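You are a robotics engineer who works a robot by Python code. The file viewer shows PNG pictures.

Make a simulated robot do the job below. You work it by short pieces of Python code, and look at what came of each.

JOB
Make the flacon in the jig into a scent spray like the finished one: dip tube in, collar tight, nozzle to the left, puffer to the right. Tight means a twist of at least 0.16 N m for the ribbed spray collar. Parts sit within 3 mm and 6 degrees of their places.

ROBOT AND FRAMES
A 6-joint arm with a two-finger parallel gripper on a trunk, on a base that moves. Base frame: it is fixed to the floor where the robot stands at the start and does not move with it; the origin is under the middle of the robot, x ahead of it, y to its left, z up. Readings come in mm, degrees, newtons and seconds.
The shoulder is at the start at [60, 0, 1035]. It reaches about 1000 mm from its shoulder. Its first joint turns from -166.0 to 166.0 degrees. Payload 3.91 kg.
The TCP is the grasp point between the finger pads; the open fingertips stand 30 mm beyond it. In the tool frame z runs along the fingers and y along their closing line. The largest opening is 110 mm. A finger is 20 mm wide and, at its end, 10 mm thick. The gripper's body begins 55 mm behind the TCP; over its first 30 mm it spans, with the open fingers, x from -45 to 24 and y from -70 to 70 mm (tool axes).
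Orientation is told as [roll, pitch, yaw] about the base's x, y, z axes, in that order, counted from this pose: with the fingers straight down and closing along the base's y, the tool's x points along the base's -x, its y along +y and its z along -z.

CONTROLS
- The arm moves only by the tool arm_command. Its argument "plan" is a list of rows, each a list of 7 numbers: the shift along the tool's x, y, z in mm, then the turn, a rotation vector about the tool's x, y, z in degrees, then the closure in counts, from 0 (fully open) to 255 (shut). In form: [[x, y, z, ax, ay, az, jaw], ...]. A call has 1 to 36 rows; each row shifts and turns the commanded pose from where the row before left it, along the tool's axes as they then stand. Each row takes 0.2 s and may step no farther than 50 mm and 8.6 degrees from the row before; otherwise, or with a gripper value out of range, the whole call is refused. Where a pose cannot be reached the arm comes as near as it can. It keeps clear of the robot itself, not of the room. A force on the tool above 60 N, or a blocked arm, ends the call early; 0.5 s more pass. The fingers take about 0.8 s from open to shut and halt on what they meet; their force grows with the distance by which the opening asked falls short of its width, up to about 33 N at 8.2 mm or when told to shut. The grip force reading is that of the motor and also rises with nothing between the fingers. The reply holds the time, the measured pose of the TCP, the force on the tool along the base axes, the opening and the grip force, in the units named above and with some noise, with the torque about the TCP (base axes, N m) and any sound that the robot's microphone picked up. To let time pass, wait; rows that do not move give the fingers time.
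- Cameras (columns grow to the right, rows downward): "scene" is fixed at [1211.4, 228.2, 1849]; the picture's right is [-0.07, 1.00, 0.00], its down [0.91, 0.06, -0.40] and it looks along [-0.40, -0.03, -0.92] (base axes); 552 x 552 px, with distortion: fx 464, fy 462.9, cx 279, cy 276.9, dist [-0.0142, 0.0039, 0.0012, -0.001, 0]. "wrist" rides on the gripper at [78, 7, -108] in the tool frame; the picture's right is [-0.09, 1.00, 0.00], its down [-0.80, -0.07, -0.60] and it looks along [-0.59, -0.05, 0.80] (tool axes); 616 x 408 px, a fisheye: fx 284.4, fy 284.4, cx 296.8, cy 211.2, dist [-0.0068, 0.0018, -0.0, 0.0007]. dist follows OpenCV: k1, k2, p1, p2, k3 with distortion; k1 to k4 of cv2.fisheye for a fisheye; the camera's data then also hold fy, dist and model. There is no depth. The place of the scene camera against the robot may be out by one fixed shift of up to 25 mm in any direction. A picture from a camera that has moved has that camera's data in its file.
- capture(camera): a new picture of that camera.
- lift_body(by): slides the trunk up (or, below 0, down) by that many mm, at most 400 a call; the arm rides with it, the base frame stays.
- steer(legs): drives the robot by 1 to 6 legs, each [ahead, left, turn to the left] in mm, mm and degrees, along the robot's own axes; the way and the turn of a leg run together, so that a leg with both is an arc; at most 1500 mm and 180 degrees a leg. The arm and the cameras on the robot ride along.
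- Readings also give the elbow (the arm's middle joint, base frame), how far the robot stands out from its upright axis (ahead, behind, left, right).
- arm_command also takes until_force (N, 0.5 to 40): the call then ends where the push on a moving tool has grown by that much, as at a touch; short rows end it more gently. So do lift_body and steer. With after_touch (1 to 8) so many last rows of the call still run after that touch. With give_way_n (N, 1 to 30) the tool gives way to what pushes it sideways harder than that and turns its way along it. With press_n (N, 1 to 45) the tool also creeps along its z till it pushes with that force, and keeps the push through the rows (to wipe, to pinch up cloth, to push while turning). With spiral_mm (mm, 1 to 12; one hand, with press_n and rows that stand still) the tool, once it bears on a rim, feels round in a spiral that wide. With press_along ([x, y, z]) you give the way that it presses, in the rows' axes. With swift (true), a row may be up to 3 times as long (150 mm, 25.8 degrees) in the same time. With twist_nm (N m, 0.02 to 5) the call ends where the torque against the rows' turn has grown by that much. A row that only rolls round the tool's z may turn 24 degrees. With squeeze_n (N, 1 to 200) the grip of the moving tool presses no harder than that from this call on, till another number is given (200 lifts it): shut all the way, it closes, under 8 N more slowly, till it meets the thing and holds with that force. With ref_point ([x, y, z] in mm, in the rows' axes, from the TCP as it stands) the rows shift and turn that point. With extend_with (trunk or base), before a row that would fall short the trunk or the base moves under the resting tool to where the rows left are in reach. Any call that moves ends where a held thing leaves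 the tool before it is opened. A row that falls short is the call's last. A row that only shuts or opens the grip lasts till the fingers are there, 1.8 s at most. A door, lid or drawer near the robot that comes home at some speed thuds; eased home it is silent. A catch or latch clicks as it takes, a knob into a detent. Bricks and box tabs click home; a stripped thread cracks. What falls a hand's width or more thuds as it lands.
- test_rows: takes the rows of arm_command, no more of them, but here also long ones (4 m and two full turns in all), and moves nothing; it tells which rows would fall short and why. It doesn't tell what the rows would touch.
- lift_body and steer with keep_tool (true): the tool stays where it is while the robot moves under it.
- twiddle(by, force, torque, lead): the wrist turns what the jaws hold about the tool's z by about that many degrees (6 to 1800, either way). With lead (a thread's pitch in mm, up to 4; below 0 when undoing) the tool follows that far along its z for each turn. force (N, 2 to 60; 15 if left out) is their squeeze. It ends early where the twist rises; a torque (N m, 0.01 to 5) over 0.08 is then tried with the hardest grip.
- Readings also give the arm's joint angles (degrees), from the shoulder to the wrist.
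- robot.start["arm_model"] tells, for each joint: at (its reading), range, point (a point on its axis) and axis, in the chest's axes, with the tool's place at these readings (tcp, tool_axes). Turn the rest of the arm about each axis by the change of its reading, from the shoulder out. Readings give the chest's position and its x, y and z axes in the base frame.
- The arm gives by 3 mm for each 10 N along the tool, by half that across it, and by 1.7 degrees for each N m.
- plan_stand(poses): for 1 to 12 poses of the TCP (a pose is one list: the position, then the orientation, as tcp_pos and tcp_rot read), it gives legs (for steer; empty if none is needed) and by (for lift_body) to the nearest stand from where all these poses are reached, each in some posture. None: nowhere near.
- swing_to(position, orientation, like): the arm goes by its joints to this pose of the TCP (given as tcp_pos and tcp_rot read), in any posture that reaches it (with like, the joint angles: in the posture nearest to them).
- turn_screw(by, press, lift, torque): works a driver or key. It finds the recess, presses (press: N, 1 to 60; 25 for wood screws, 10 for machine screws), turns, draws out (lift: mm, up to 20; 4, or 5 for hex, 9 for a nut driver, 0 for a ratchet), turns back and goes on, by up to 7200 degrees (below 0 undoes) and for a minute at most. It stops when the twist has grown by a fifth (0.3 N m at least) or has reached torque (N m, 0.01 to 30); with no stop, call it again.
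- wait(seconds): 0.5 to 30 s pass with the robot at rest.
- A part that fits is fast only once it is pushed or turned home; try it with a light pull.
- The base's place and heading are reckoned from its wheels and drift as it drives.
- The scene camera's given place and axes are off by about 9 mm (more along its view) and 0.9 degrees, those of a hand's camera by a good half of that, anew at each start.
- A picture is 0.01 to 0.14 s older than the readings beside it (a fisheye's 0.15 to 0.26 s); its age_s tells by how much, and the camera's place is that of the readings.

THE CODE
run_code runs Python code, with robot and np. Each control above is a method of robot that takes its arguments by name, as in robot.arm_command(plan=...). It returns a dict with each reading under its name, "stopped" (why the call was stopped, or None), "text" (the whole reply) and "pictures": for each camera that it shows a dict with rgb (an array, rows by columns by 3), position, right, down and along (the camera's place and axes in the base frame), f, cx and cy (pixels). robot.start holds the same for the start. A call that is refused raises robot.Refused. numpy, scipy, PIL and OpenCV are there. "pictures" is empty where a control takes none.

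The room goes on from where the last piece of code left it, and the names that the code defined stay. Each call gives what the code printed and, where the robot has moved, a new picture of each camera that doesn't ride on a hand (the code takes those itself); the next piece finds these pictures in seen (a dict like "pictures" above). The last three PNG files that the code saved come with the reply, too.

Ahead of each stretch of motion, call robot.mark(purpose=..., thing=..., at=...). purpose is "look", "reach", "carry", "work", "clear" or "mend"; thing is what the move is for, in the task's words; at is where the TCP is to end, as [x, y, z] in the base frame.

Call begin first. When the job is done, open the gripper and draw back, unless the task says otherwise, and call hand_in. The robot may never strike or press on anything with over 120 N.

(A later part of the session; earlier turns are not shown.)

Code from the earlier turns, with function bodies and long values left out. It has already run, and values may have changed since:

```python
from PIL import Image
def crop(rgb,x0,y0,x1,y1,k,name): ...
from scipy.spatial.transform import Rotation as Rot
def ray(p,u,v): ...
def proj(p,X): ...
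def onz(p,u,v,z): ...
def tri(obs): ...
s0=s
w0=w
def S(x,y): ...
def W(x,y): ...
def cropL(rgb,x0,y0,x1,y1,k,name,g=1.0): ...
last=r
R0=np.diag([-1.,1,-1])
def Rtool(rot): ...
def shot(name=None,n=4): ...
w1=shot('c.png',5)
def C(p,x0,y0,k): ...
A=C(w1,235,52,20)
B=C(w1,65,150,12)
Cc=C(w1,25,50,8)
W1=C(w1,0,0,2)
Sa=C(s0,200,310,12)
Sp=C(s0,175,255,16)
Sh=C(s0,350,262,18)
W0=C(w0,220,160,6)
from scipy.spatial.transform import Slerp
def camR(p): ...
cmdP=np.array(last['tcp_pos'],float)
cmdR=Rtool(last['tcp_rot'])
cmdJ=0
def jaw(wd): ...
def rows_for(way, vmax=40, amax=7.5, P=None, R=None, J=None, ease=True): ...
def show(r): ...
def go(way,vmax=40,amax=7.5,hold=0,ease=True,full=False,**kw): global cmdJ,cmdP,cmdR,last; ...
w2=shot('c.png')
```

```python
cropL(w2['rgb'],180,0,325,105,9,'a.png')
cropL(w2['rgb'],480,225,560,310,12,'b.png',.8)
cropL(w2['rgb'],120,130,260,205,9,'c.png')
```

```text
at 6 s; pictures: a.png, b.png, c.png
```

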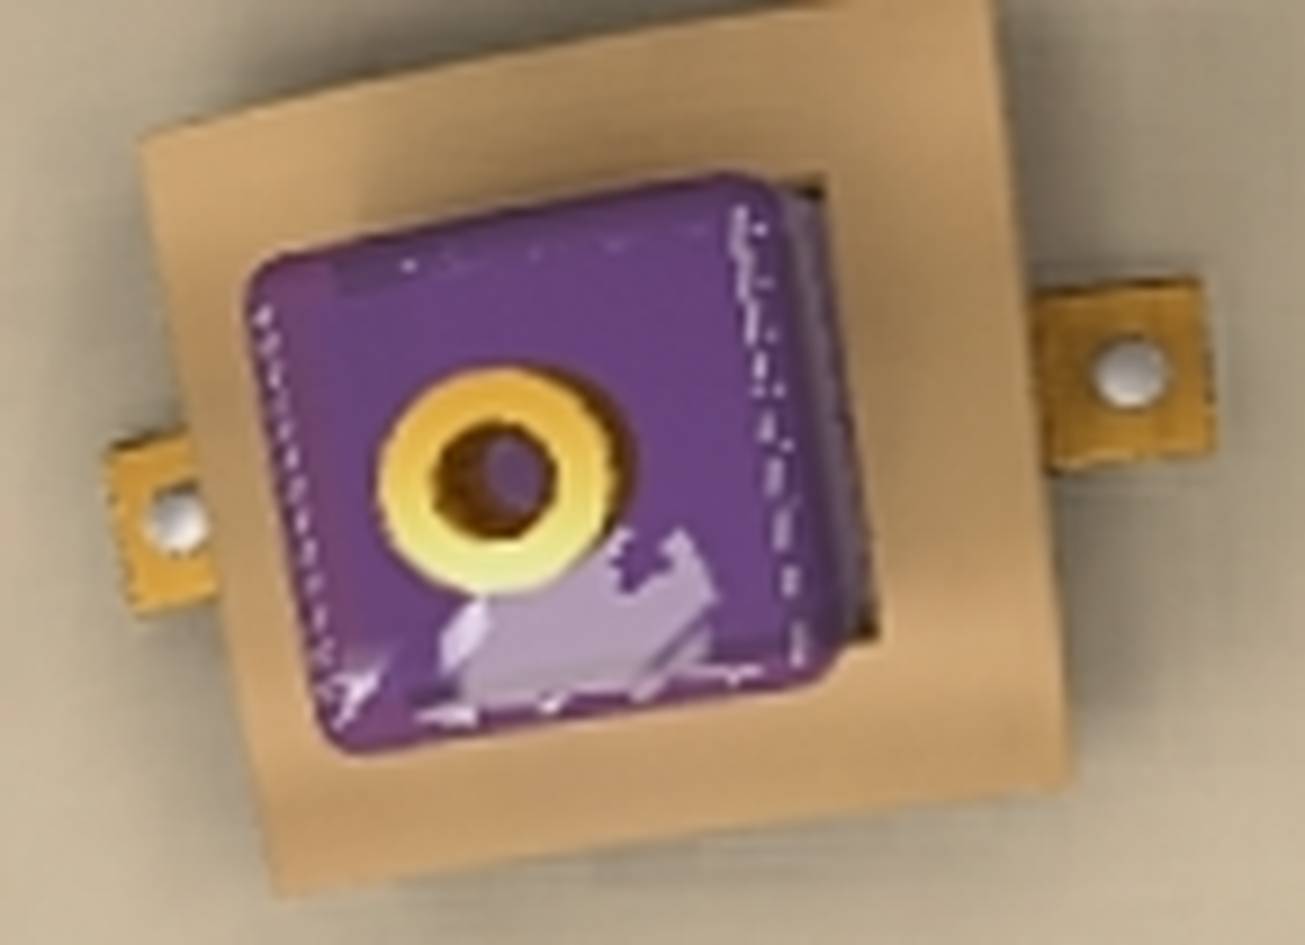

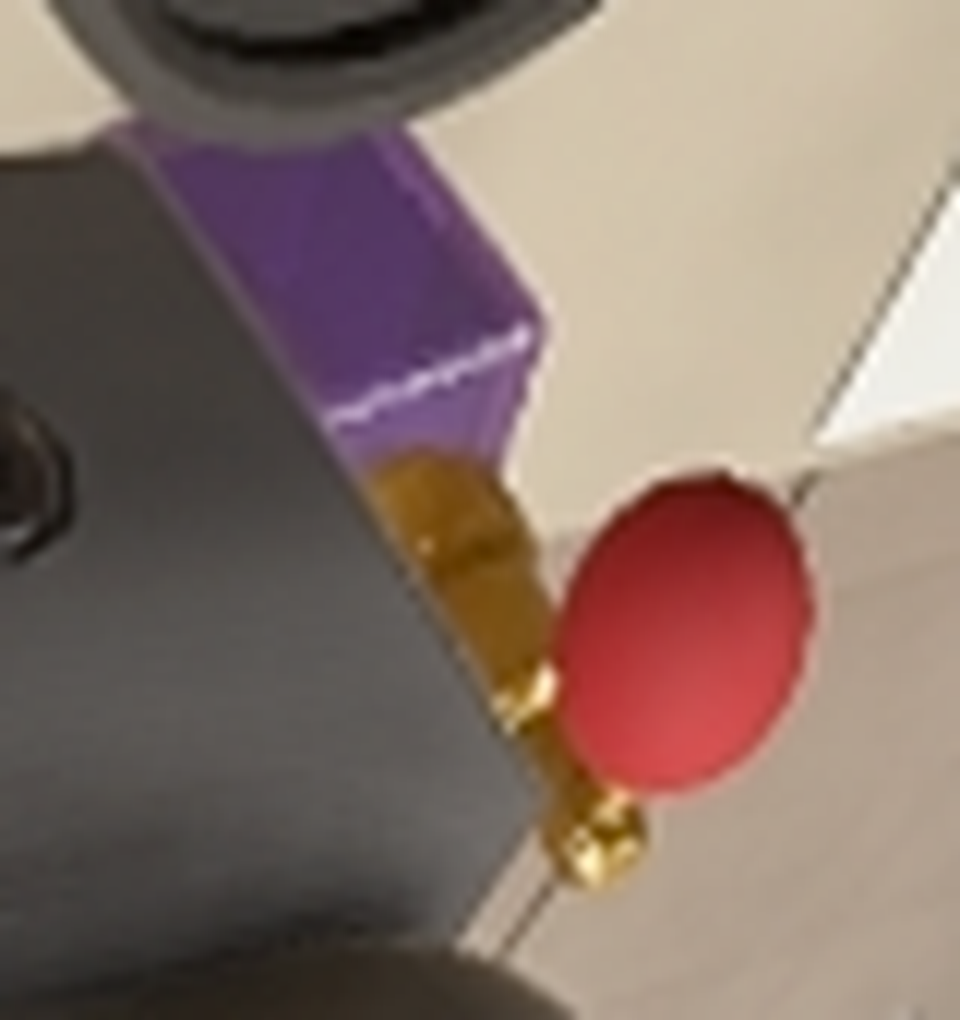

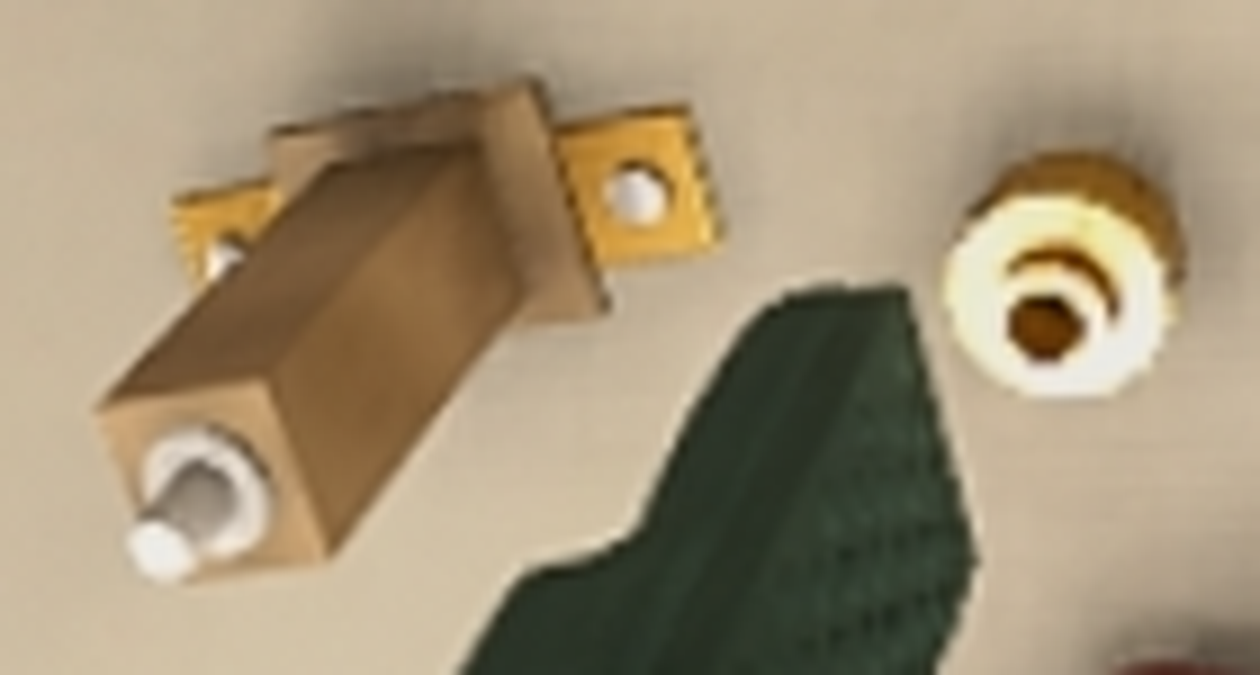

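```python
A2=C(w2,180,0,9);C2=C(w2,120,130,9);W2=C(w2,0,0,2);F2=C(w2,480,225,12)
OBS={
'neck':[Cc(660,507),A2(496,481)],
'jigL':[Cc(1147,294),A2(1131,373)],
'jigR':[A2(176,521)],
'board':[W1(544,321),W2(835,316)],
'rail':[W1(705,73),W2(1032,69)],
'stem':[B(157,571),C2(160,549)],
'flange':[B(200,522),C2(205,492)],
'standL':[B(614,218),C2(636,195)],
'collar':[B(900,332),C2(1045,327)],
}
for k,v in OBS.items():
    if len(v)>1: print(k,tri(v))
print('fin top',tri([C(s0,455,355,14)(697,586),F2(595,845)]), 'fin bulb',tri([C(s0,455,355,14)(525,292),F2(685,635)]))
print('neck 3',tri([W0(341,466)]+OBS['neck']))
```

```text
neck (array([760. , 212.2, 861.7]), [2.6, 2.6])
jigL (array([749.5, 273.3, 770.9]), [2.4, 2.4])
board (array([880.7, 442.2, 770.9]), [1.5, 1.5])
rail (array([669.3, 552.1, 770.8]), [2.6, 2.6])
stem (array([910.5,  87. , 855. ]), [1.8, 1.8])
flange (array([908.3,  89.5, 844.4]), [2.0, 2.0])
standL (array([900.6, 128. , 764.7]), [1.6, 1.6])
collar (array([907.7, 197.7, 789.6]), [1.8, 1.8])
fin top (array([1024.5,  670.2,  910.8]), [5.6, 5.6]) fin bulb (array([982.4, 651.9, 908.9]), [6.7, 6.7])
neck 3 (array([760. , 212.7, 862.5]), [0.2, 2.5, 2.7])
at 6 s; pictures: none, as the robot has not moved
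```

```python
go([([903,94,935],[0,0,9.7],jaw(30))])
w3=shot('c.png')
```

```text
{'time_s': 7.8, 'stopped': None, 'tcp_pos': [899.5, 91.9, 936.1], 'tcp_rot': [-0.1, 0.5, 9.8], 'wrist_force': [0.0, 0.0, -0.2], 'moment': [-0.02, 0.03, 0.01], 'grip_width': 30.9, 'grip_force': 0.0}
shot 2 [899.5  91.9 936.1] [-0.1  0.5  9.8] 30.9
at 8 s; pictures: scene, c.png
```

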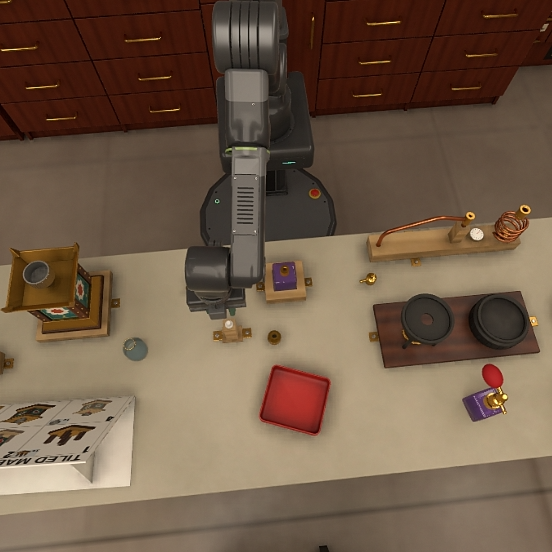

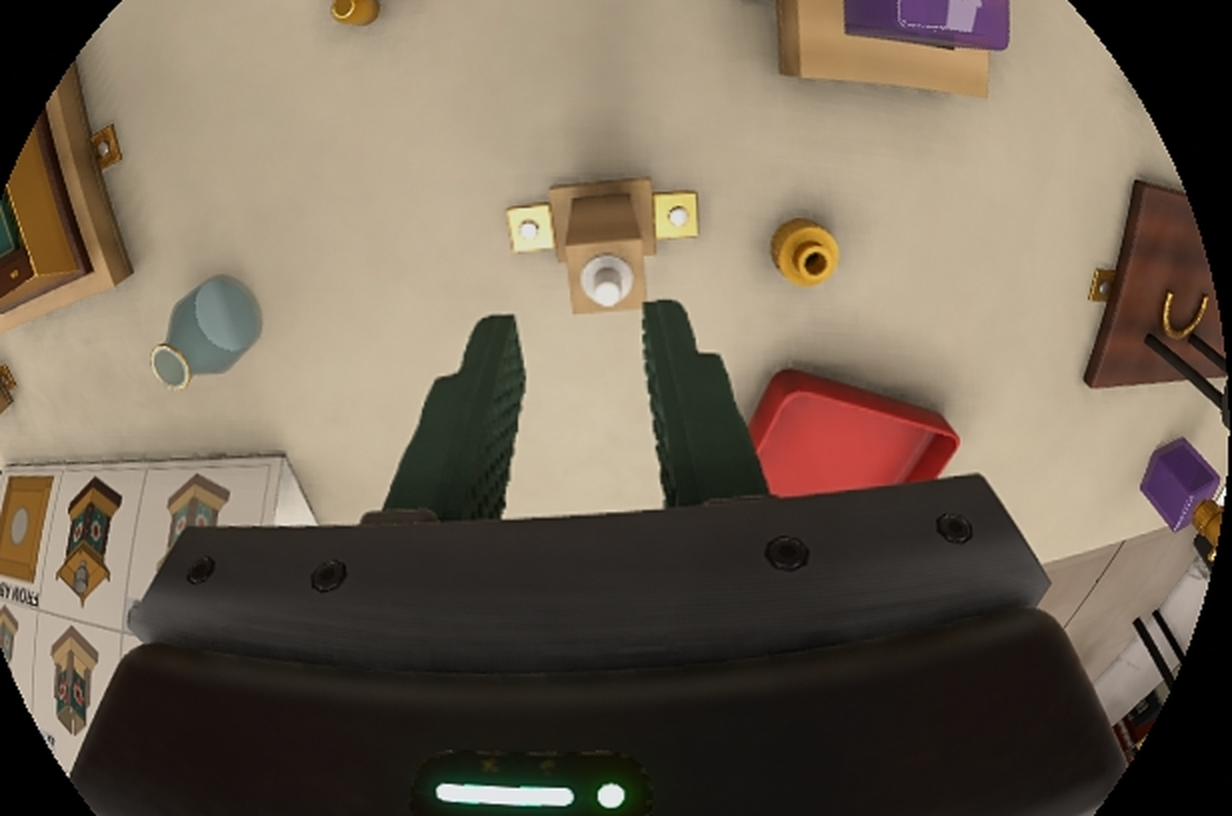

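```python
cropL(w3['rgb'],225,80,370,205,8,'a.png',.8)
cropL(w3['rgb'],375,95,435,155,12,'b.png')
im=Image.new('RGB',(1440,960))
def tile(p,u,v,k=12,h=20,g=1.):
    a=(255*(p['rgb']/255.)**g).astype(np.uint8)
    return Image.fromarray(a).crop((u-h,v-h,u+h,v+h)).resize((2*h*k,2*h*k),Image.LANCZOS)
TL=[(w3,551,143),(w3,52,74),(w2,417,158),(w2,516,34),(w2,24,129),(w1,272,160)]
for i,(p,u,v) in enumerate(TL): im.paste(tile(p,u,v),(480*(i%3),480*(i//3)))
im.save('c.png')
for p in (w1,w2,w3):
    Rt=Rtool(p['rot']); print(Rt.T@(p['position']-p['tcp']),(Rt.T@camR(p)).T.round(4).tolist())
```

```text
[  77.51443866    6.56322525 -109.11162117] [[-0.0892, 0.996, 0.0], [-0.8022, -0.0718, -0.5927], [-0.5903, -0.0529, 0.8054]]
[  78.64243699    7.98420802 -108.07700739] [[-0.089, 0.996, -0.0012], [-0.8016, -0.0723, -0.5935], [-0.5912, -0.0519, 0.8048]]
[  77.30586236    5.99928845 -107.9401324 ] [[-0.0864, 0.9963, 0.0008], [-0.7999, -0.0689, -0.5962], [-0.5939, -0.0522, 0.8028]]
at 8 s; pictures: a.png, b.png, c.png
```

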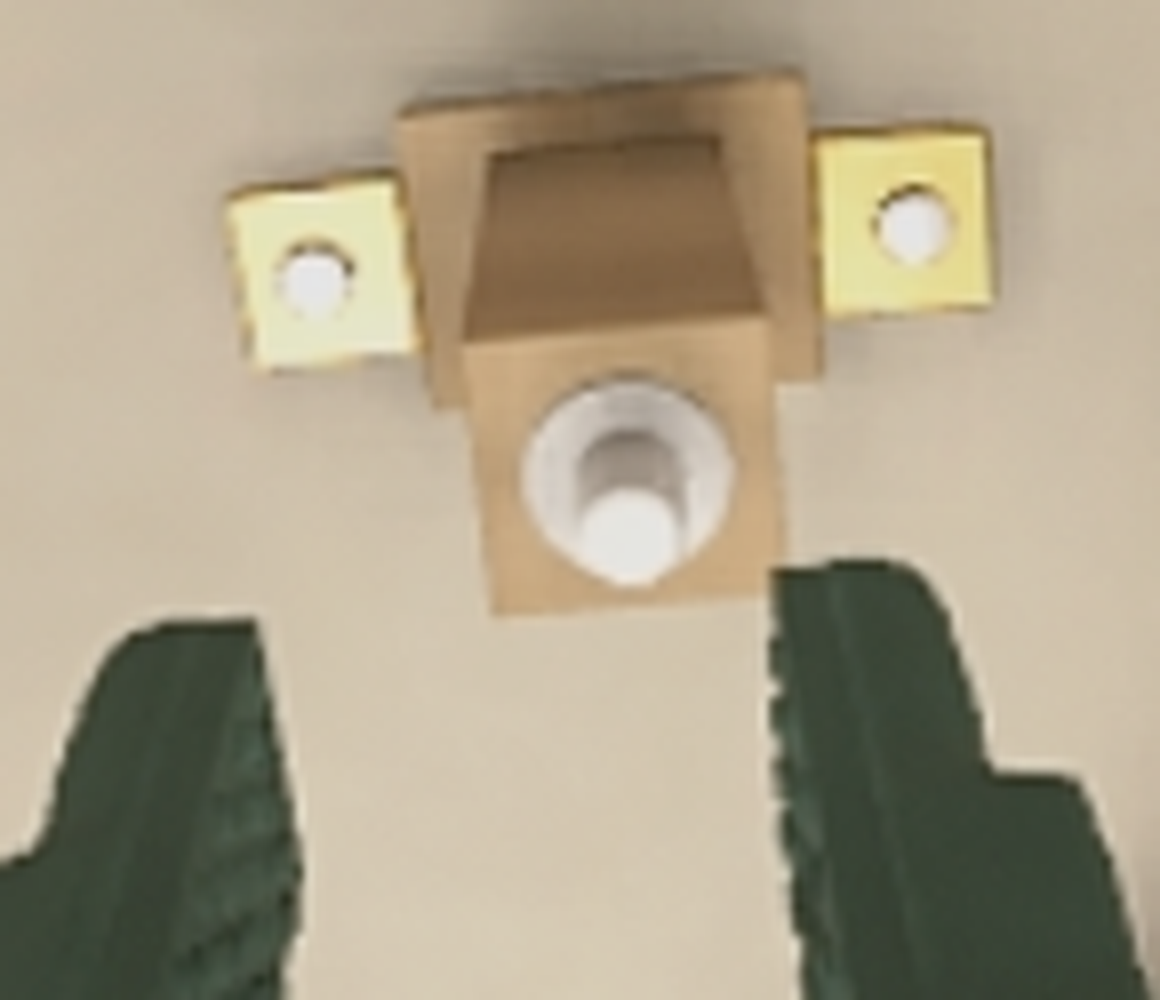

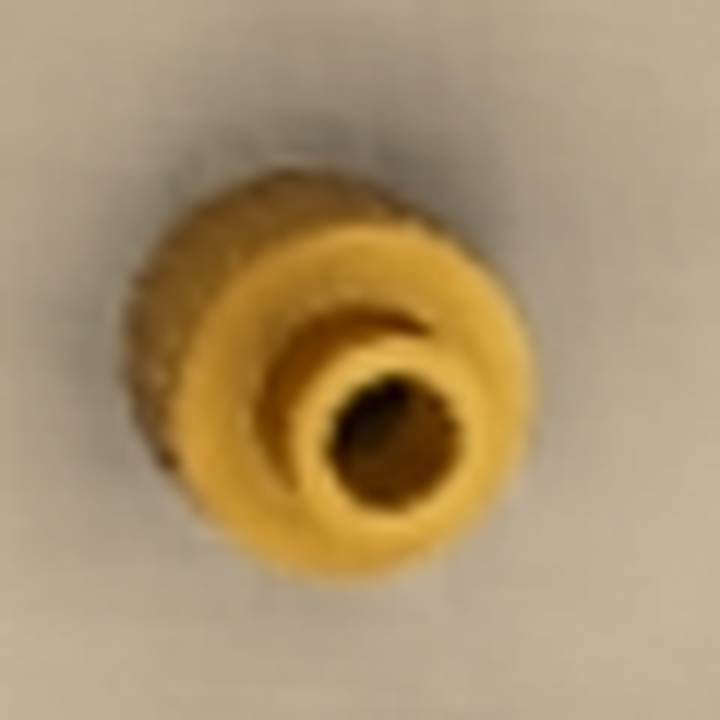

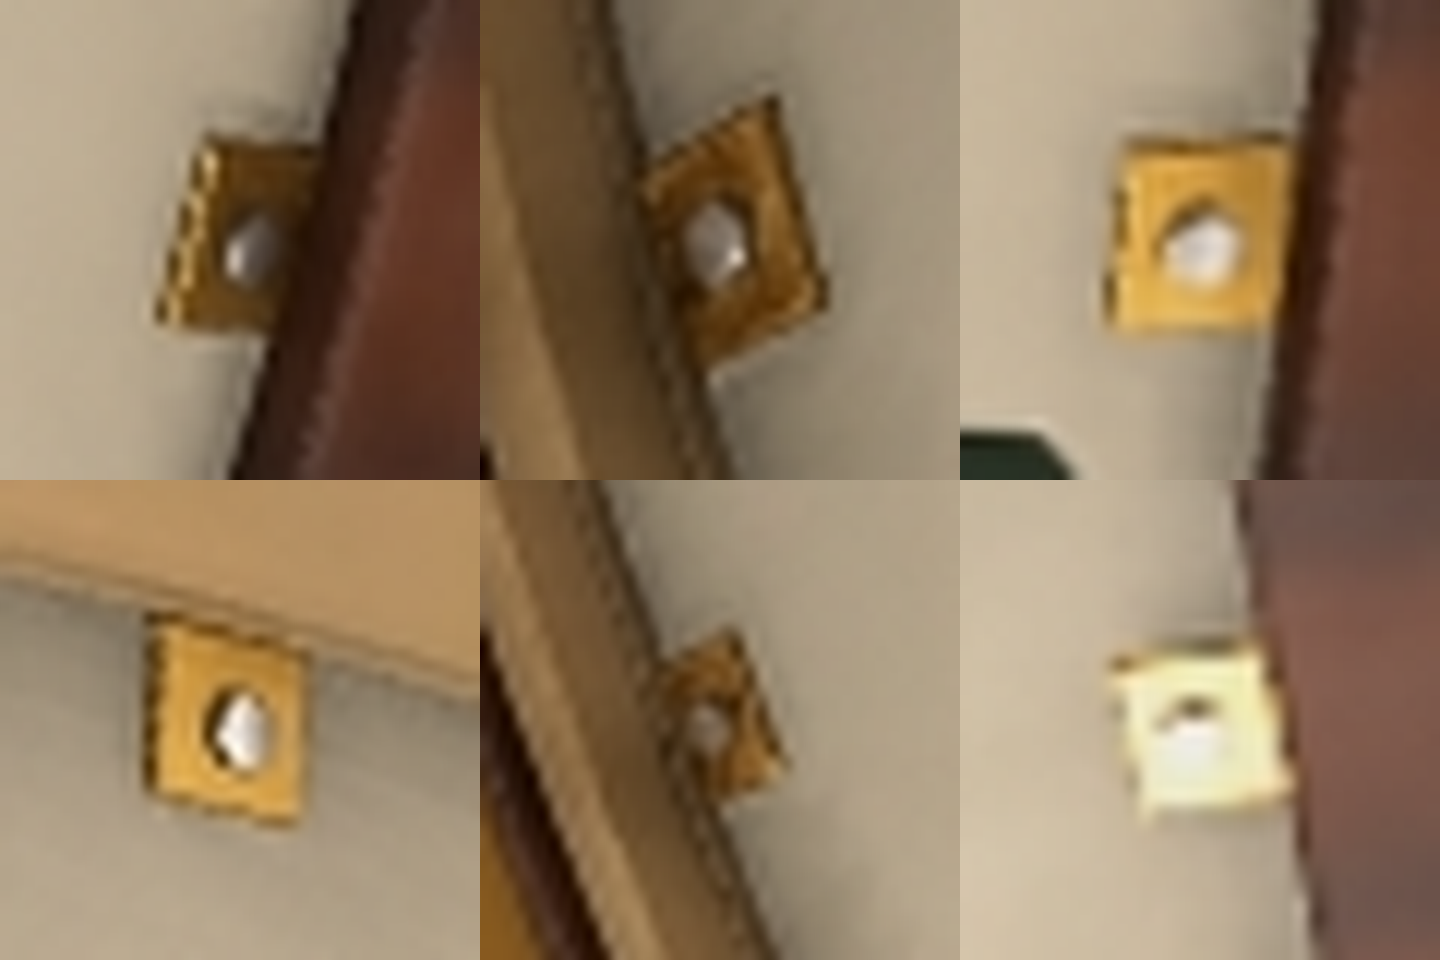

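```python
im=Image.new('RGB',(1500,1000))
TL2=[(w1,186,182),(w2,220,177),(w3,256,172),(w1,402,164),(w2,366,166),(w3,328,168)]
for i,(p,u,v) in enumerate(TL2): im.paste(tile(p,u,v,10,25,.55),(500*(i%3),500*(i//3)))
im.save('a.png')
```

```text
at 8 s; pictures: a.png
```

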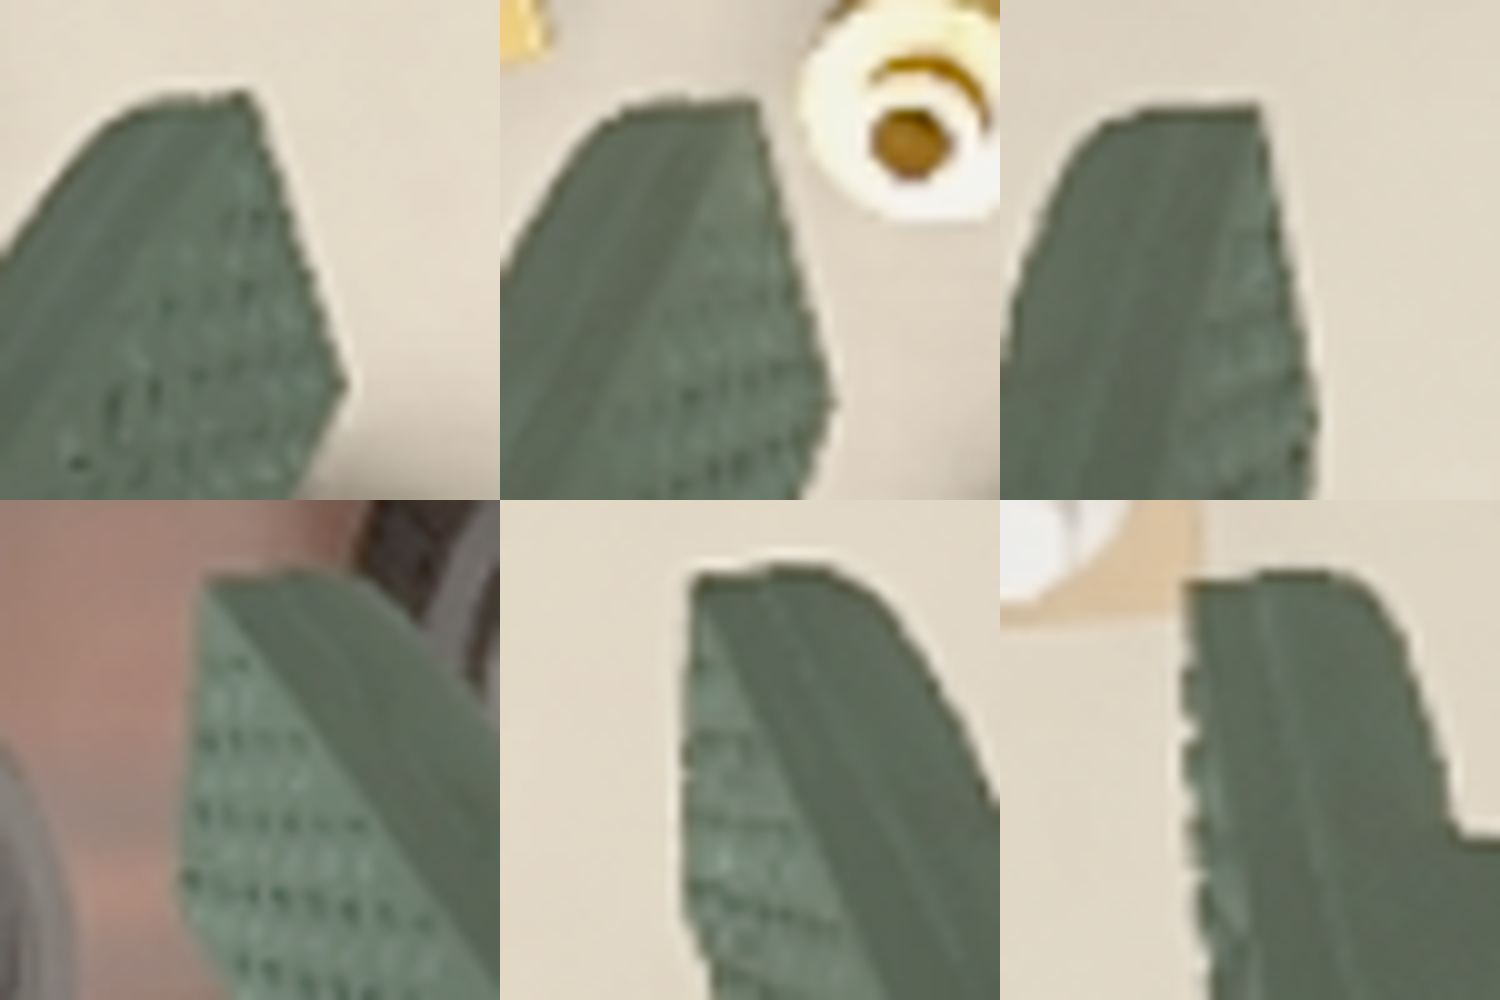

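```python
from scipy.optimize import least_squares
def T(TLs,i,k,h,x,y):
    p,u,v=TLs[i]; n=2*h*k; return C(p,u-h,v-h,k)(x-n*(i%3),y-n*(i//3))
A3=C(w3,225,80,8);B3=C(w3,375,95,12)
OBS['board']=[T(TL,5,12,20,1193,735),T(TL,2,12,20,1202,246),T(TL,0,12,20,254,250)]
OBS['rail']=[W1(705,73),T(TL,3,12,20,240,729)]
OBS['mab']=[T(TL,4,12,20,709,727),T(TL,1,12,20,716,241)]
OBS['stem']+=[A3(631,535)];OBS['flange']+=[A3(628,475)];OBS['standL']+=[A3(914,226)];OBS['collar']+=[B3(395,441)]
OBS['standR']=[C2(228,260),A3(315,280)]
OBS['st1']=[B(122,450),C2(96,409),A3(463,346)]
OBS['st2']=[B(226,420),C2(266,378),A3(766,315)]
OBS['st3']=[B(303,572),C2(330,560),A3(790,595)]
OBS['jigc']=[Cc(1108,570),A2(1075,785),C(w3,0,0,2)(988,97)]
OBS['jigd']=[Cc(722,680),A2(278,897)]
FING=[] # (obs, sx, sy)
for i,(n_,f_) in enumerate([((249,90),(349,384)),((755,99),(836,402)),((1259,103),(1319,418)),((201,576),(178,902)),((692,576),(683,915)),((1184,580),None)]):
    sy=-1 if i<3 else 1
    FING.append((T(TL2,i,10,25,*n_),1,sy))
    if f_: FING.append((T(TL2,i,10,25,*f_),-1,sy))
# nominal mount
Rn=Rot.from_matrix([Rtool(p['rot']).T@camR(p) for p in (w1,w2,w3)]).mean().as_matrix(); tn=np.array([78,7,-108.])
def toolpose(p):
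    if 'raw' in p: p=p['raw']
    Rc=camR(p)@Rn.T; Pc=p['position']-Rc@tn
    Rr=Rot.from_matrix([Rc,Rtool(p['rot'])]).mean().as_matrix()
    return (Pc+p['tcp'])/2,Rr
def mkcam(p,P,R,cal):
    Rc=R@Rn@Rot.from_rotvec(np.radians(cal[3:6])).as_matrix()
    q=dict(p); q.update(position=P+R@(tn+cal[:3]),right=Rc[:,0],down=Rc[:,1],along=Rc[:,2],raw=p,P=P,R=R); return q
def BA(verbose=True):
    global CAL,PTS,CAM
    views=[]
    for v in OBS.values():
        for o in v:
            if not any(o[0] is x for x in views): views.append(o[0])
    names=[k for k,v in OBS.items() if len(v)>1]
    tp=[toolpose(p) for p in views]
    x0=np.r_[np.zeros(6),10,0,np.zeros(6*len(views)),np.concatenate([tri(OBS[k])[0] for k in names])]
    def cams(x): return [mkcam(p,tp[i][0]+x[8+6*i:11+6*i],Rot.from_rotvec(np.radians(x[11+6*i:14+6*i])).as_matrix()@tp[i][1],x[:6]) for i,p in enumerate(views)]
    def res(x,lab=False):
        cs=cams(x);out=[];L=[];X=x[8+6*len(views):].reshape(-1,3)
        for k,Xk in zip(names,X):
            for p,u,v in OBS[k]:
                c=cs[[p is q for q in views].index(True)]; e=proj(c,Xk)-[u,v]; out+=list(e/.35); L.append((k,e.round(2)))
        for (p,u,v),sx,sy in FING:
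            c=mkcam(p,np.zeros(3),np.eye(3),x[:6]); e=proj(c,[sx*x[6],sy*(p['gw']/2+x[7]),30])-[u,v]; out+=list(e/.5); L.append(('f',e.round(2)))
        out+=list(x[:3]/4)+list(x[3:6]/.7)+[(x[6]-10)/.5,x[7]/.4]
        for i in range(len(views)): out+=list(x[8+6*i:11+6*i]/.5)+list(x[11+6*i:14+6*i]/.1)
        return L if lab else np.array(out)
    so=least_squares(res,x0,loss='soft_l1',f_scale=2); x=so.x
    sd=np.sqrt(np.diag(np.linalg.inv(so.jac.T@so.jac)))
    CAL=x[:6]; PTS=dict(zip(names,x[8+6*len(views):].reshape(-1,3))); CAM={id(p):c for p,c in zip(views,cams(x))}
    print('cal',x[:8].round(2),'sd',sd[:8].round(2),'cost',round(so.cost,1))
    if verbose:
        print(x[8:8+6*len(views)].reshape(-1,6).round(2))
        print([(k,e.tolist()) for k,e in res(x,True) if np.abs(e).max()>.6])
    for k,sdk in zip(names,sd[8+6*len(views):].reshape(-1,3)): print(k,PTS[k].round(1),sdk.round(1))
def cam(p): return CAM.get(id(p)) or mkcam(p,*toolpose(p),CAL)
BA()
print(cam(w3)['P'])
```

```text
cal [-10.61   3.8    6.97   0.74  -0.65   0.32   9.62   0.86] sd [0.91 0.51 0.81 0.36 0.18 0.13 0.11 0.21] cost 21.4
[[-0.27 -0.28  0.19 -0.08  0.01 -0.04]
 [ 0.18  0.5  -0.5   0.07 -0.    0.02]
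 [ 0.08 -0.19  0.27  0.    0.02 -0.03]]
[('f', [0.09, -1.0])]
neck [764.3 215.8 856.8] [0.9 0.8 1.7]
jigL [753.6 275.8 765.7] [1.4 1.  1.9]
board [886.5 441.  763.3] [1.7 1.  1.7]
rail [676.7 554.9 762.3] [1.8 1.2 2.5]
stem [905.2  99.  859.5] [0.9 0.6 1.6]
flange [904.8  98.9 846.3] [1.  0.6 1.7]
standL [898.7 134.  766.4] [1.3 0.8 1.7]
collar [907.8 200.8 787.2] [1.2 0.8 1.5]
mab [ 845.9 -201.1  770.4] [1.4 4.4 4.3]
standR [910.4  62.  768.6] [1.4 0.9 2.4]
st1 [894.3  83.4 844. ] [1.  0.6 1.8]
st2 [889.6 109.8 843.2] [0.9 0.6 1.6]
st3 [916.  114.8 844.2] [1.  0.6 1.6]
jigc [804.  272.6 792.3] [1.3 0.8 1.2]
jigd [820.2 175.4 796.2] [1.3 1.2 2.4]
[900.14992908  91.31093589 936.44032162]
at 8 s; pictures: none, as the robot has not moved
```

```python
SAMEZ=[['jigL','board','rail','standL','standR','mab','jigR'],['st1','st2','st3'],['jigc','jigd']]
SAMEXY=[('stem','flange')]
def BA(verbose=True):
    global CAL,PTS,CAM
    views=[]
    for v in OBS.values():
        for o in v:
            if not any(o[0] is x for x in views): views.append(o[0])
    names=[k for k,v in OBS.items() if len(v)>1]
    tp=[toolpose(p) for p in views]
    x0=np.r_[CAL,10,0,np.zeros(6*len(views)),np.concatenate([tri([(mkcam(o[0],*toolpose(o[0]),CAL),o[1],o[2]) for o in OBS[k]])[0] for k in names])]
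    def cams(x): return [mkcam(p,tp[i][0]+x[8+6*i:11+6*i],Rot.from_rotvec(np.radians(x[11+6*i:14+6*i])).as_matrix()@tp[i][1],x[:6]) for i,p in enumerate(views)]
    def res(x,lab=False):
        cs=cams(x);out=[];L=[];X=x[8+6*len(views):].reshape(-1,3); D=dict(zip(names,X))
        for k,Xk in zip(names,X):
            for p,u,v in OBS[k]:
                c=cs[[p is q for q in views].index(True)]; e=proj(c,Xk)-[u,v]; out+=list(e/.35); L.append((k,e.round(2)))
        for (p,u,v),sx,sy in FING:
            c=mkcam(p,np.zeros(3),np.eye(3),x[:6]); e=proj(c,[sx*x[6],sy*(p['gw']/2+x[7]),30])-[u,v]; out+=list(e/.5); L.append(('f',e.round(2)))
        out+=list(x[:3]/6)+list(x[3:6]/.7)+[(x[6]-10)/.5,x[7]/.6]
        for g in SAMEZ:
            z=np.array([D[k][2] for k in g if k in D]); out+=list((z-z.mean())/.4)
        for a,b in SAMEXY: out+=list((D[a][:2]-D[b][:2])/.3)
        for i in range(len(views)): out+=list(x[8+6*i:11+6*i]/.5)+list(x[11+6*i:14+6*i]/.1)
        return L if lab else np.array(out)
    so=least_squares(res,x0,loss='soft_l1',f_scale=2); x=so.x
    sd=np.sqrt(np.diag(np.linalg.inv(so.jac.T@so.jac)))
    CAL=x[:6]; PTS=dict(zip(names,x[8+6*len(views):].reshape(-1,3))); CAM={id(p):c for p,c in zip(views,cams(x))}
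    print('cal',x[:8].round(2),'sd',sd[:8].round(2),'cost',round(so.cost,1))
    if verbose:
        print(x[8:8+6*len(views)].reshape(-1,6).round(2))
        print([(k,e.tolist()) for k,e in res(x,True) if np.abs(e).max()>.6])
    for k,sdk in zip(names,sd[8+6*len(views):].reshape(-1,3)): print(k,PTS[k].round(1),sdk.round(1))
BA()
def sync(p):
    global cmdP,cmdR
    cmdP,cmdR=cam(p)['P'].copy(),cam(p)['R'].copy()
sync(w3)
st=(PTS['stem']+PTS['flange'])/2
tgt=[st[0],st[1],PTS['flange'][2]+30+4]
robot.mark(purpose='reach',thing='dip tube',at=[float(v) for v in tgt])
go([([st[0],st[1],905],[0,0,9.7],jaw(24)),(tgt,None,None)],vmax=20)
w4=shot('c.png')
cropL(w4['rgb'],235,115,355,225,10,'a.png',.8)
```

```text
cal [-10.44   3.05   6.81   0.73  -0.38   0.42   9.63   0.9 ] sd [0.75 0.33 0.77 0.28 0.12 0.11 0.11 0.21] cost 21.9
[[-0.35 -0.4   0.24 -0.12  0.01 -0.05]
 [ 0.2   0.71 -0.45  0.1   0.02 -0.01]
 [ 0.13 -0.21  0.18  0.04  0.   -0.01]]
[('f', [0.1, -1.09])]
neck [764.4 216.3 855.9] [0.8 0.7 1.7]
jigL [753.5 277.  765.1] [1.1 0.7 1.3]
board [885.9 442.1 765. ] [1.5 0.8 1.3]
rail [676.5 555.4 765.1] [1.5 1.  1.3]
stem [905.8  99.2 858. ] [0.8 0.5 1.2]
flange [905.6  99.2 844.4] [0.8 0.6 1.3]
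standL [899.1 135.  765.1] [1.1 0.6 1.3]
collar [907.9 202.  786.5] [1.1 0.6 1.3]
mab [ 846.7 -204.5  765.1] [1.1 2.3 1.3]
standR [911.5  62.3 765.2] [1.1 0.8 1.3]
st1 [894.9  83.6 842.1] [0.8 0.6 1.2]
st2 [890.  110.3 842. ] [0.8 0.6 1.2]
st3 [916.8 115.3 842.3] [0.9 0.6 1.2]
jigc [803.7 273.7 792.6] [1.1 0.6 1.2]
jigd [821.  175.4 792.7] [1.  0.8 1.3]
{'time_s': 9.2, 'stopped': None, 'tcp_pos': [908.1, 101.1, 877.0], 'tcp_rot': [0.1, -0.3, 9.4], 'wrist_force': [0.7, 0.0, -0.3], 'moment': [-0.02, 0.01, 0.0], 'grip_width': 23.6, 'grip_force': 0.2}
shot 3 [908.1 101.1 877. ] [ 0.1 -0.3  9.4] 23.6
at 9 s; pictures: scene, c.png, a.png
```

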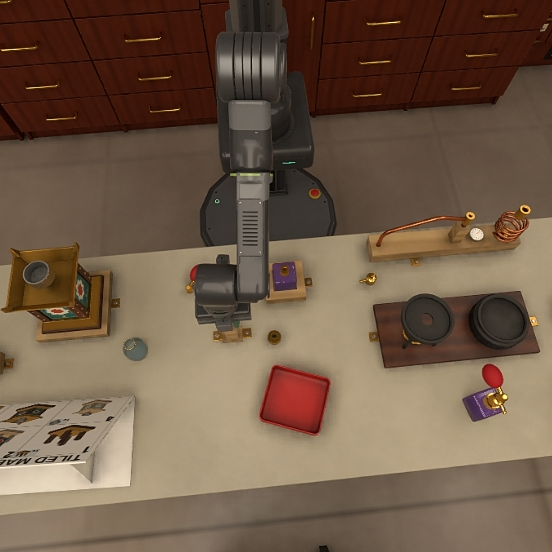

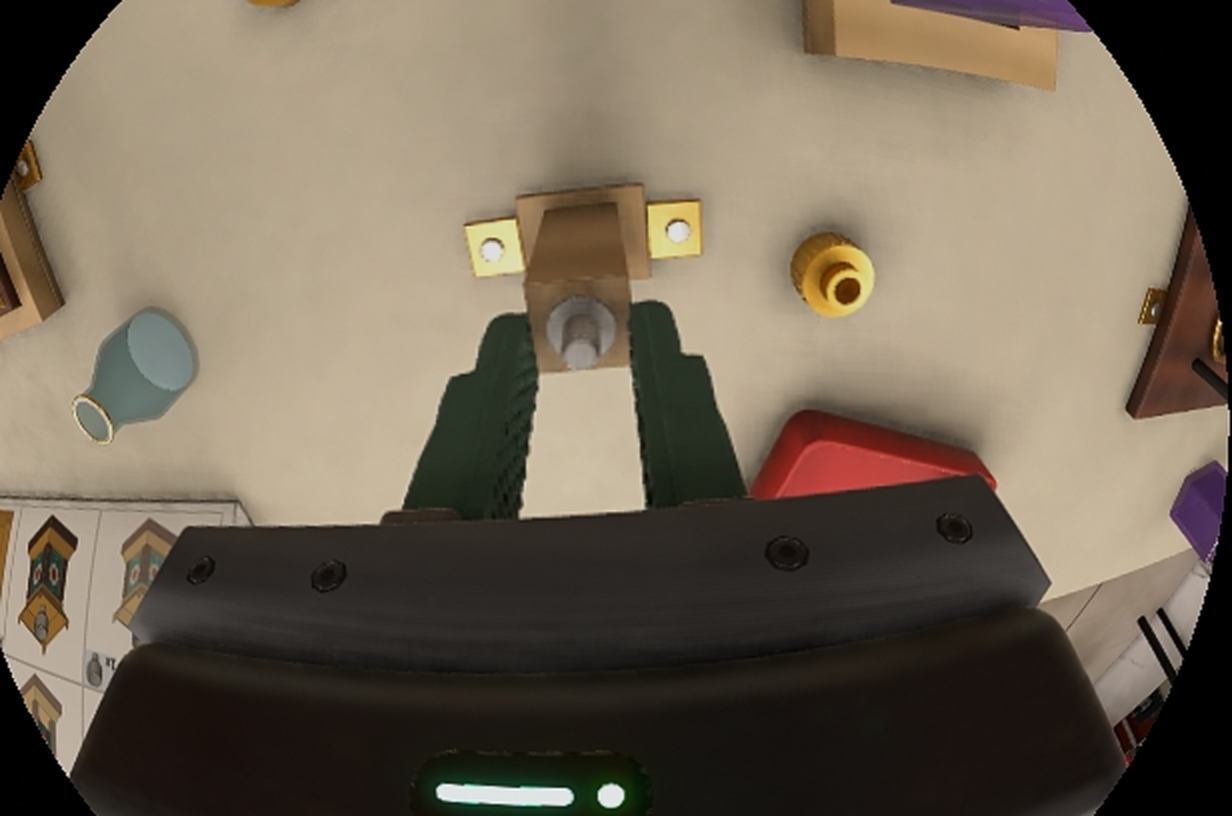

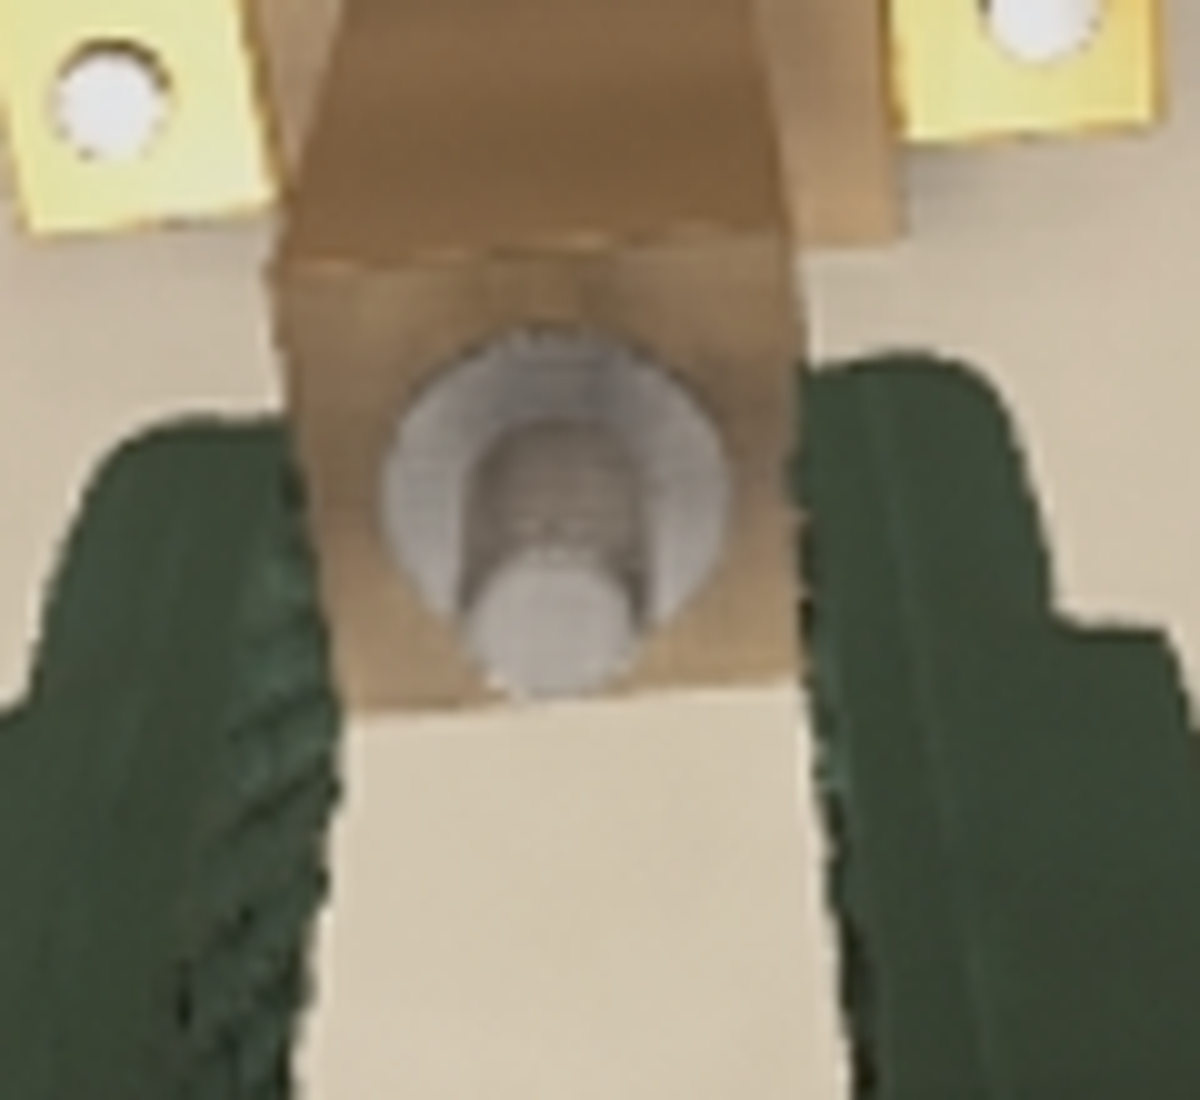

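```python
A4=C(w4,235,115,10)
TL3=[(w4,339,115),(w4,416,138),(w4,577,154),(w4,12,84),(w4,520,30),(w4,418,20)]
def tiles(TLs,name,k=12,h=20,g=1.):
    n=2*h*k; im=Image.new('RGB',(3*n,n*((len(TLs)+2)//3)))
    for i,(p,u,v) in enumerate(TLs): im.paste(tile(p,u,v,k,h,g),(n*(i%3),n*(i//3)))
    im.save(name)
tiles(TL3,'a.png',10,25)
for k in ('stem','flange','st1','st2','st3','standR'):
    print(k,((proj(cam(w4),PTS[k])-[235,115]+.5)*10-.5).round())
print(cam(w4)['P'])
```

```text
stem [532. 607.]
flange [538. 479.]
st1 [246. 259.]
st2 [776. 197.]
st3 [820. 661.]
standR [88. 82.]
[908.58587022 100.44201057 877.11764575]
at 9 s; pictures: a.png
```

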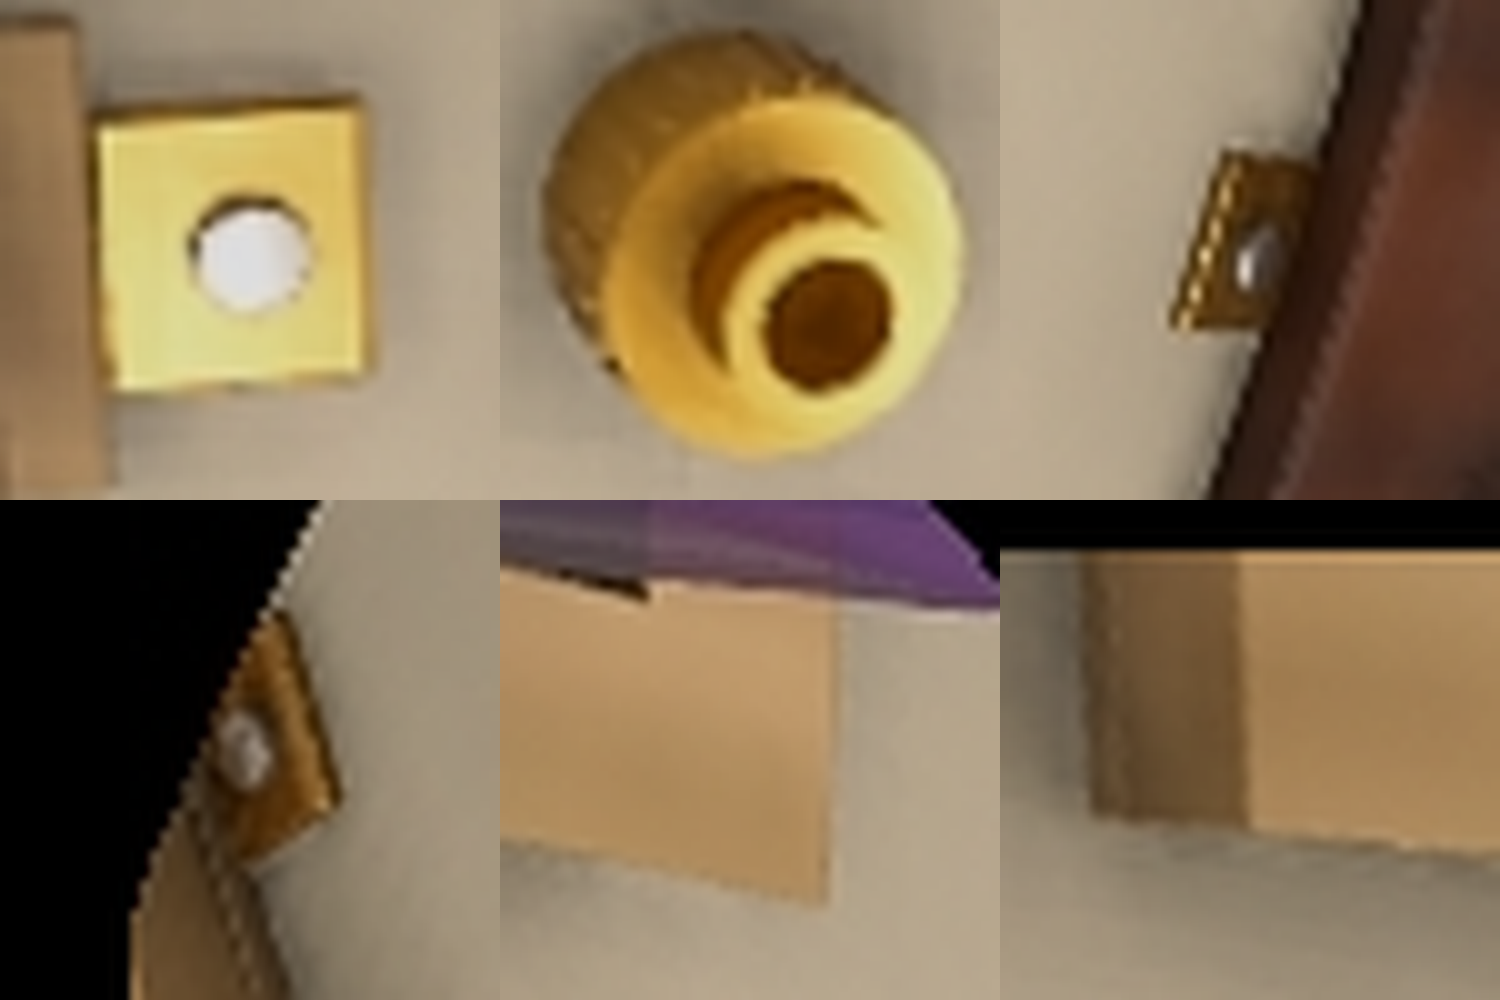

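```python
OBS['stem']+=[A4(552,625)];OBS['flange']+=[A4(556,490)];OBS['st1']+=[A4(268,268)];OBS['st2']+=[A4(792,224)];OBS['standR']+=[A4(110,102)]
OBS['standL']+=[T(TL3,0,10,25,252,257)];OBS['collar']+=[T(TL3,1,10,25,828,326)];OBS['board']+=[T(TL3,2,10,25,1260,258)];OBS['mab']+=[T(TL3,3,10,25,246,750)]
OBS['jigc']+=[T(TL3,4,10,25,828,907)];OBS['jigd']+=[T(TL3,5,10,25,1250,828)]
BA()
c=cam(w4); print(c['P'],Rot.from_matrix(c['R']@R0).as_euler('xyz',degrees=True))
for k in ('stem','flange'): print(k,c['R'].T@(PTS[k]-c['P']))
def size(p,o1,o2,z): return np.linalg.norm(onz(cam(p),*o1[1:],z)-onz(cam(p),*o2[1:],z))
print('flange d',size(w4,A4(382,495),A4(730,485),PTS['flange'][2]),'stem d',size(w4,A4(465,628),A4(640,622),PTS['stem'][2]))
print('neck od',size(w2,A2(378,490),A2(615,472),PTS['neck'][2]),'id',size(w2,A2(434,486),A2(558,476),PTS['neck'][2]))
print('collar boss',size(w4,T(TL3,1,10,25,722,330),T(TL3,1,10,25,935,310),PTS['collar'][2]),size(w4,T(TL3,1,10,25,762,330),T(TL3,1,10,25,893,320),PTS['collar'][2]))
```

```text
cal [-9.93  2.71  7.03  0.53 -0.24  0.43  9.65  0.91] sd [0.67 0.3  0.75 0.25 0.11 0.11 0.11 0.21] cost 36.3
[[-0.47 -0.25  0.25 -0.08  0.02 -0.07]
 [ 0.46  0.97 -0.88  0.12 -0.02 -0.01]
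 [ 0.8   0.04 -0.39  0.04 -0.08 -0.04]
 [-0.79 -0.57  1.24 -0.04  0.11  0.07]]
[('f', [0.07, -1.07])]
neck [765.2 216.8 854.8] [0.7 0.7 1.6]
jigL [754.6 277.7 764.3] [1.  0.7 1.2]
board [887.2 443.5 764.3] [1.3 0.8 1.2]
rail [677.1 556.5 764.2] [1.4 1.  1.2]
stem [906.9  99.6 857.2] [0.8 0.4 1.2]
flange [906.8  99.6 843.2] [0.8 0.4 1.2]
standL [900.5 135.8 764.2] [0.9 0.5 1.2]
collar [909.4 202.6 785.5] [0.9 0.5 1.2]
mab [ 848.6 -203.1  764.2] [1.  2.  1.2]
standR [913.1  63.  764.3] [0.9 0.6 1.2]
st1 [895.8  83.9 841.1] [0.8 0.5 1.2]
st2 [891.3 110.8 841. ] [0.7 0.4 1.2]
st3 [918.1 115.7 841.3] [0.8 0.5 1.2]
jigc [805.  274.5 791.4] [0.9 0.6 1.1]
jigd [822.5 176.  791.5] [0.8 0.5 1.1]
[907.79766806  99.8701428  878.35281962] [ 0.13850674 -0.2362785   9.55027927]
stem [ 0.99429142 -0.1314239  21.12143696]
flange [ 1.21725174 -0.18669445 35.15343159]
flange d 18.54183824938375 stem d 8.58920887828224
neck od 22.735568362511877 id 11.893422613461164
collar boss 18.67383244369313 11.498068490824746
at 9 s; pictures: none, as the robot has not moved
```

```python
sync(w4)
tgt=cmdP+cmdR@np.array([1.1,-.1,3.2])
robot.mark(purpose='reach',thing='dip tube',at=[float(v) for v in tgt])
r=robot.arm_command(plan=[[1.1,-.1,3.2,0,0,0,int(jaw(18))],[0,0,0,0,0,0,int(jaw(14))],[0,0,0,0,0,0,255]],squeeze_n=18); last=r; cmdP=tgt; cmdJ=255
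print(r['text'])
w5=shot('c.png')
cropL(w5['rgb'],235,115,355,225,8,'a.png',.8)
```

```text
time_s: 10.5
tcp_pos: [906.2, 97.6, 874.5]
tcp_rot: [0.2, -0.2, 9.5]
wrist_force: [-0.6, 0.6, 0.0]
mean force: [-0.27, -0.07, 0.21]
moment: [-0.04, 0.01, 0.01]
grip_width: 8.6
grip_force: 17.7
joint angles: [6.3, 53.9, 0.0, 71.1, 0.3, 54.7, -6.3]
elbow: [637.4, 146.4, 1328.4]
joints allow a turn about the tool's z of: [170.0, -160.0]
trunk travel left (down, up): [-450.0, 90.0]
robot x, y, heading: [254.9, 117.5, 9.7]
stands out: [691.0, 280.0, 280.0, 280.0]
chest position: [260.4, 119.0, 1035.2]
chest axes: [[0.9859, 0.1676, -0.0017], [-0.1676, 0.9859, 0.0003], [0.0017, 0.0, 1.0]]
shot 4 [906.2  97.6 874.5] [ 0.2 -0.2  9.5] 8.6
at 11 s; pictures: scene, c.png, a.png
```

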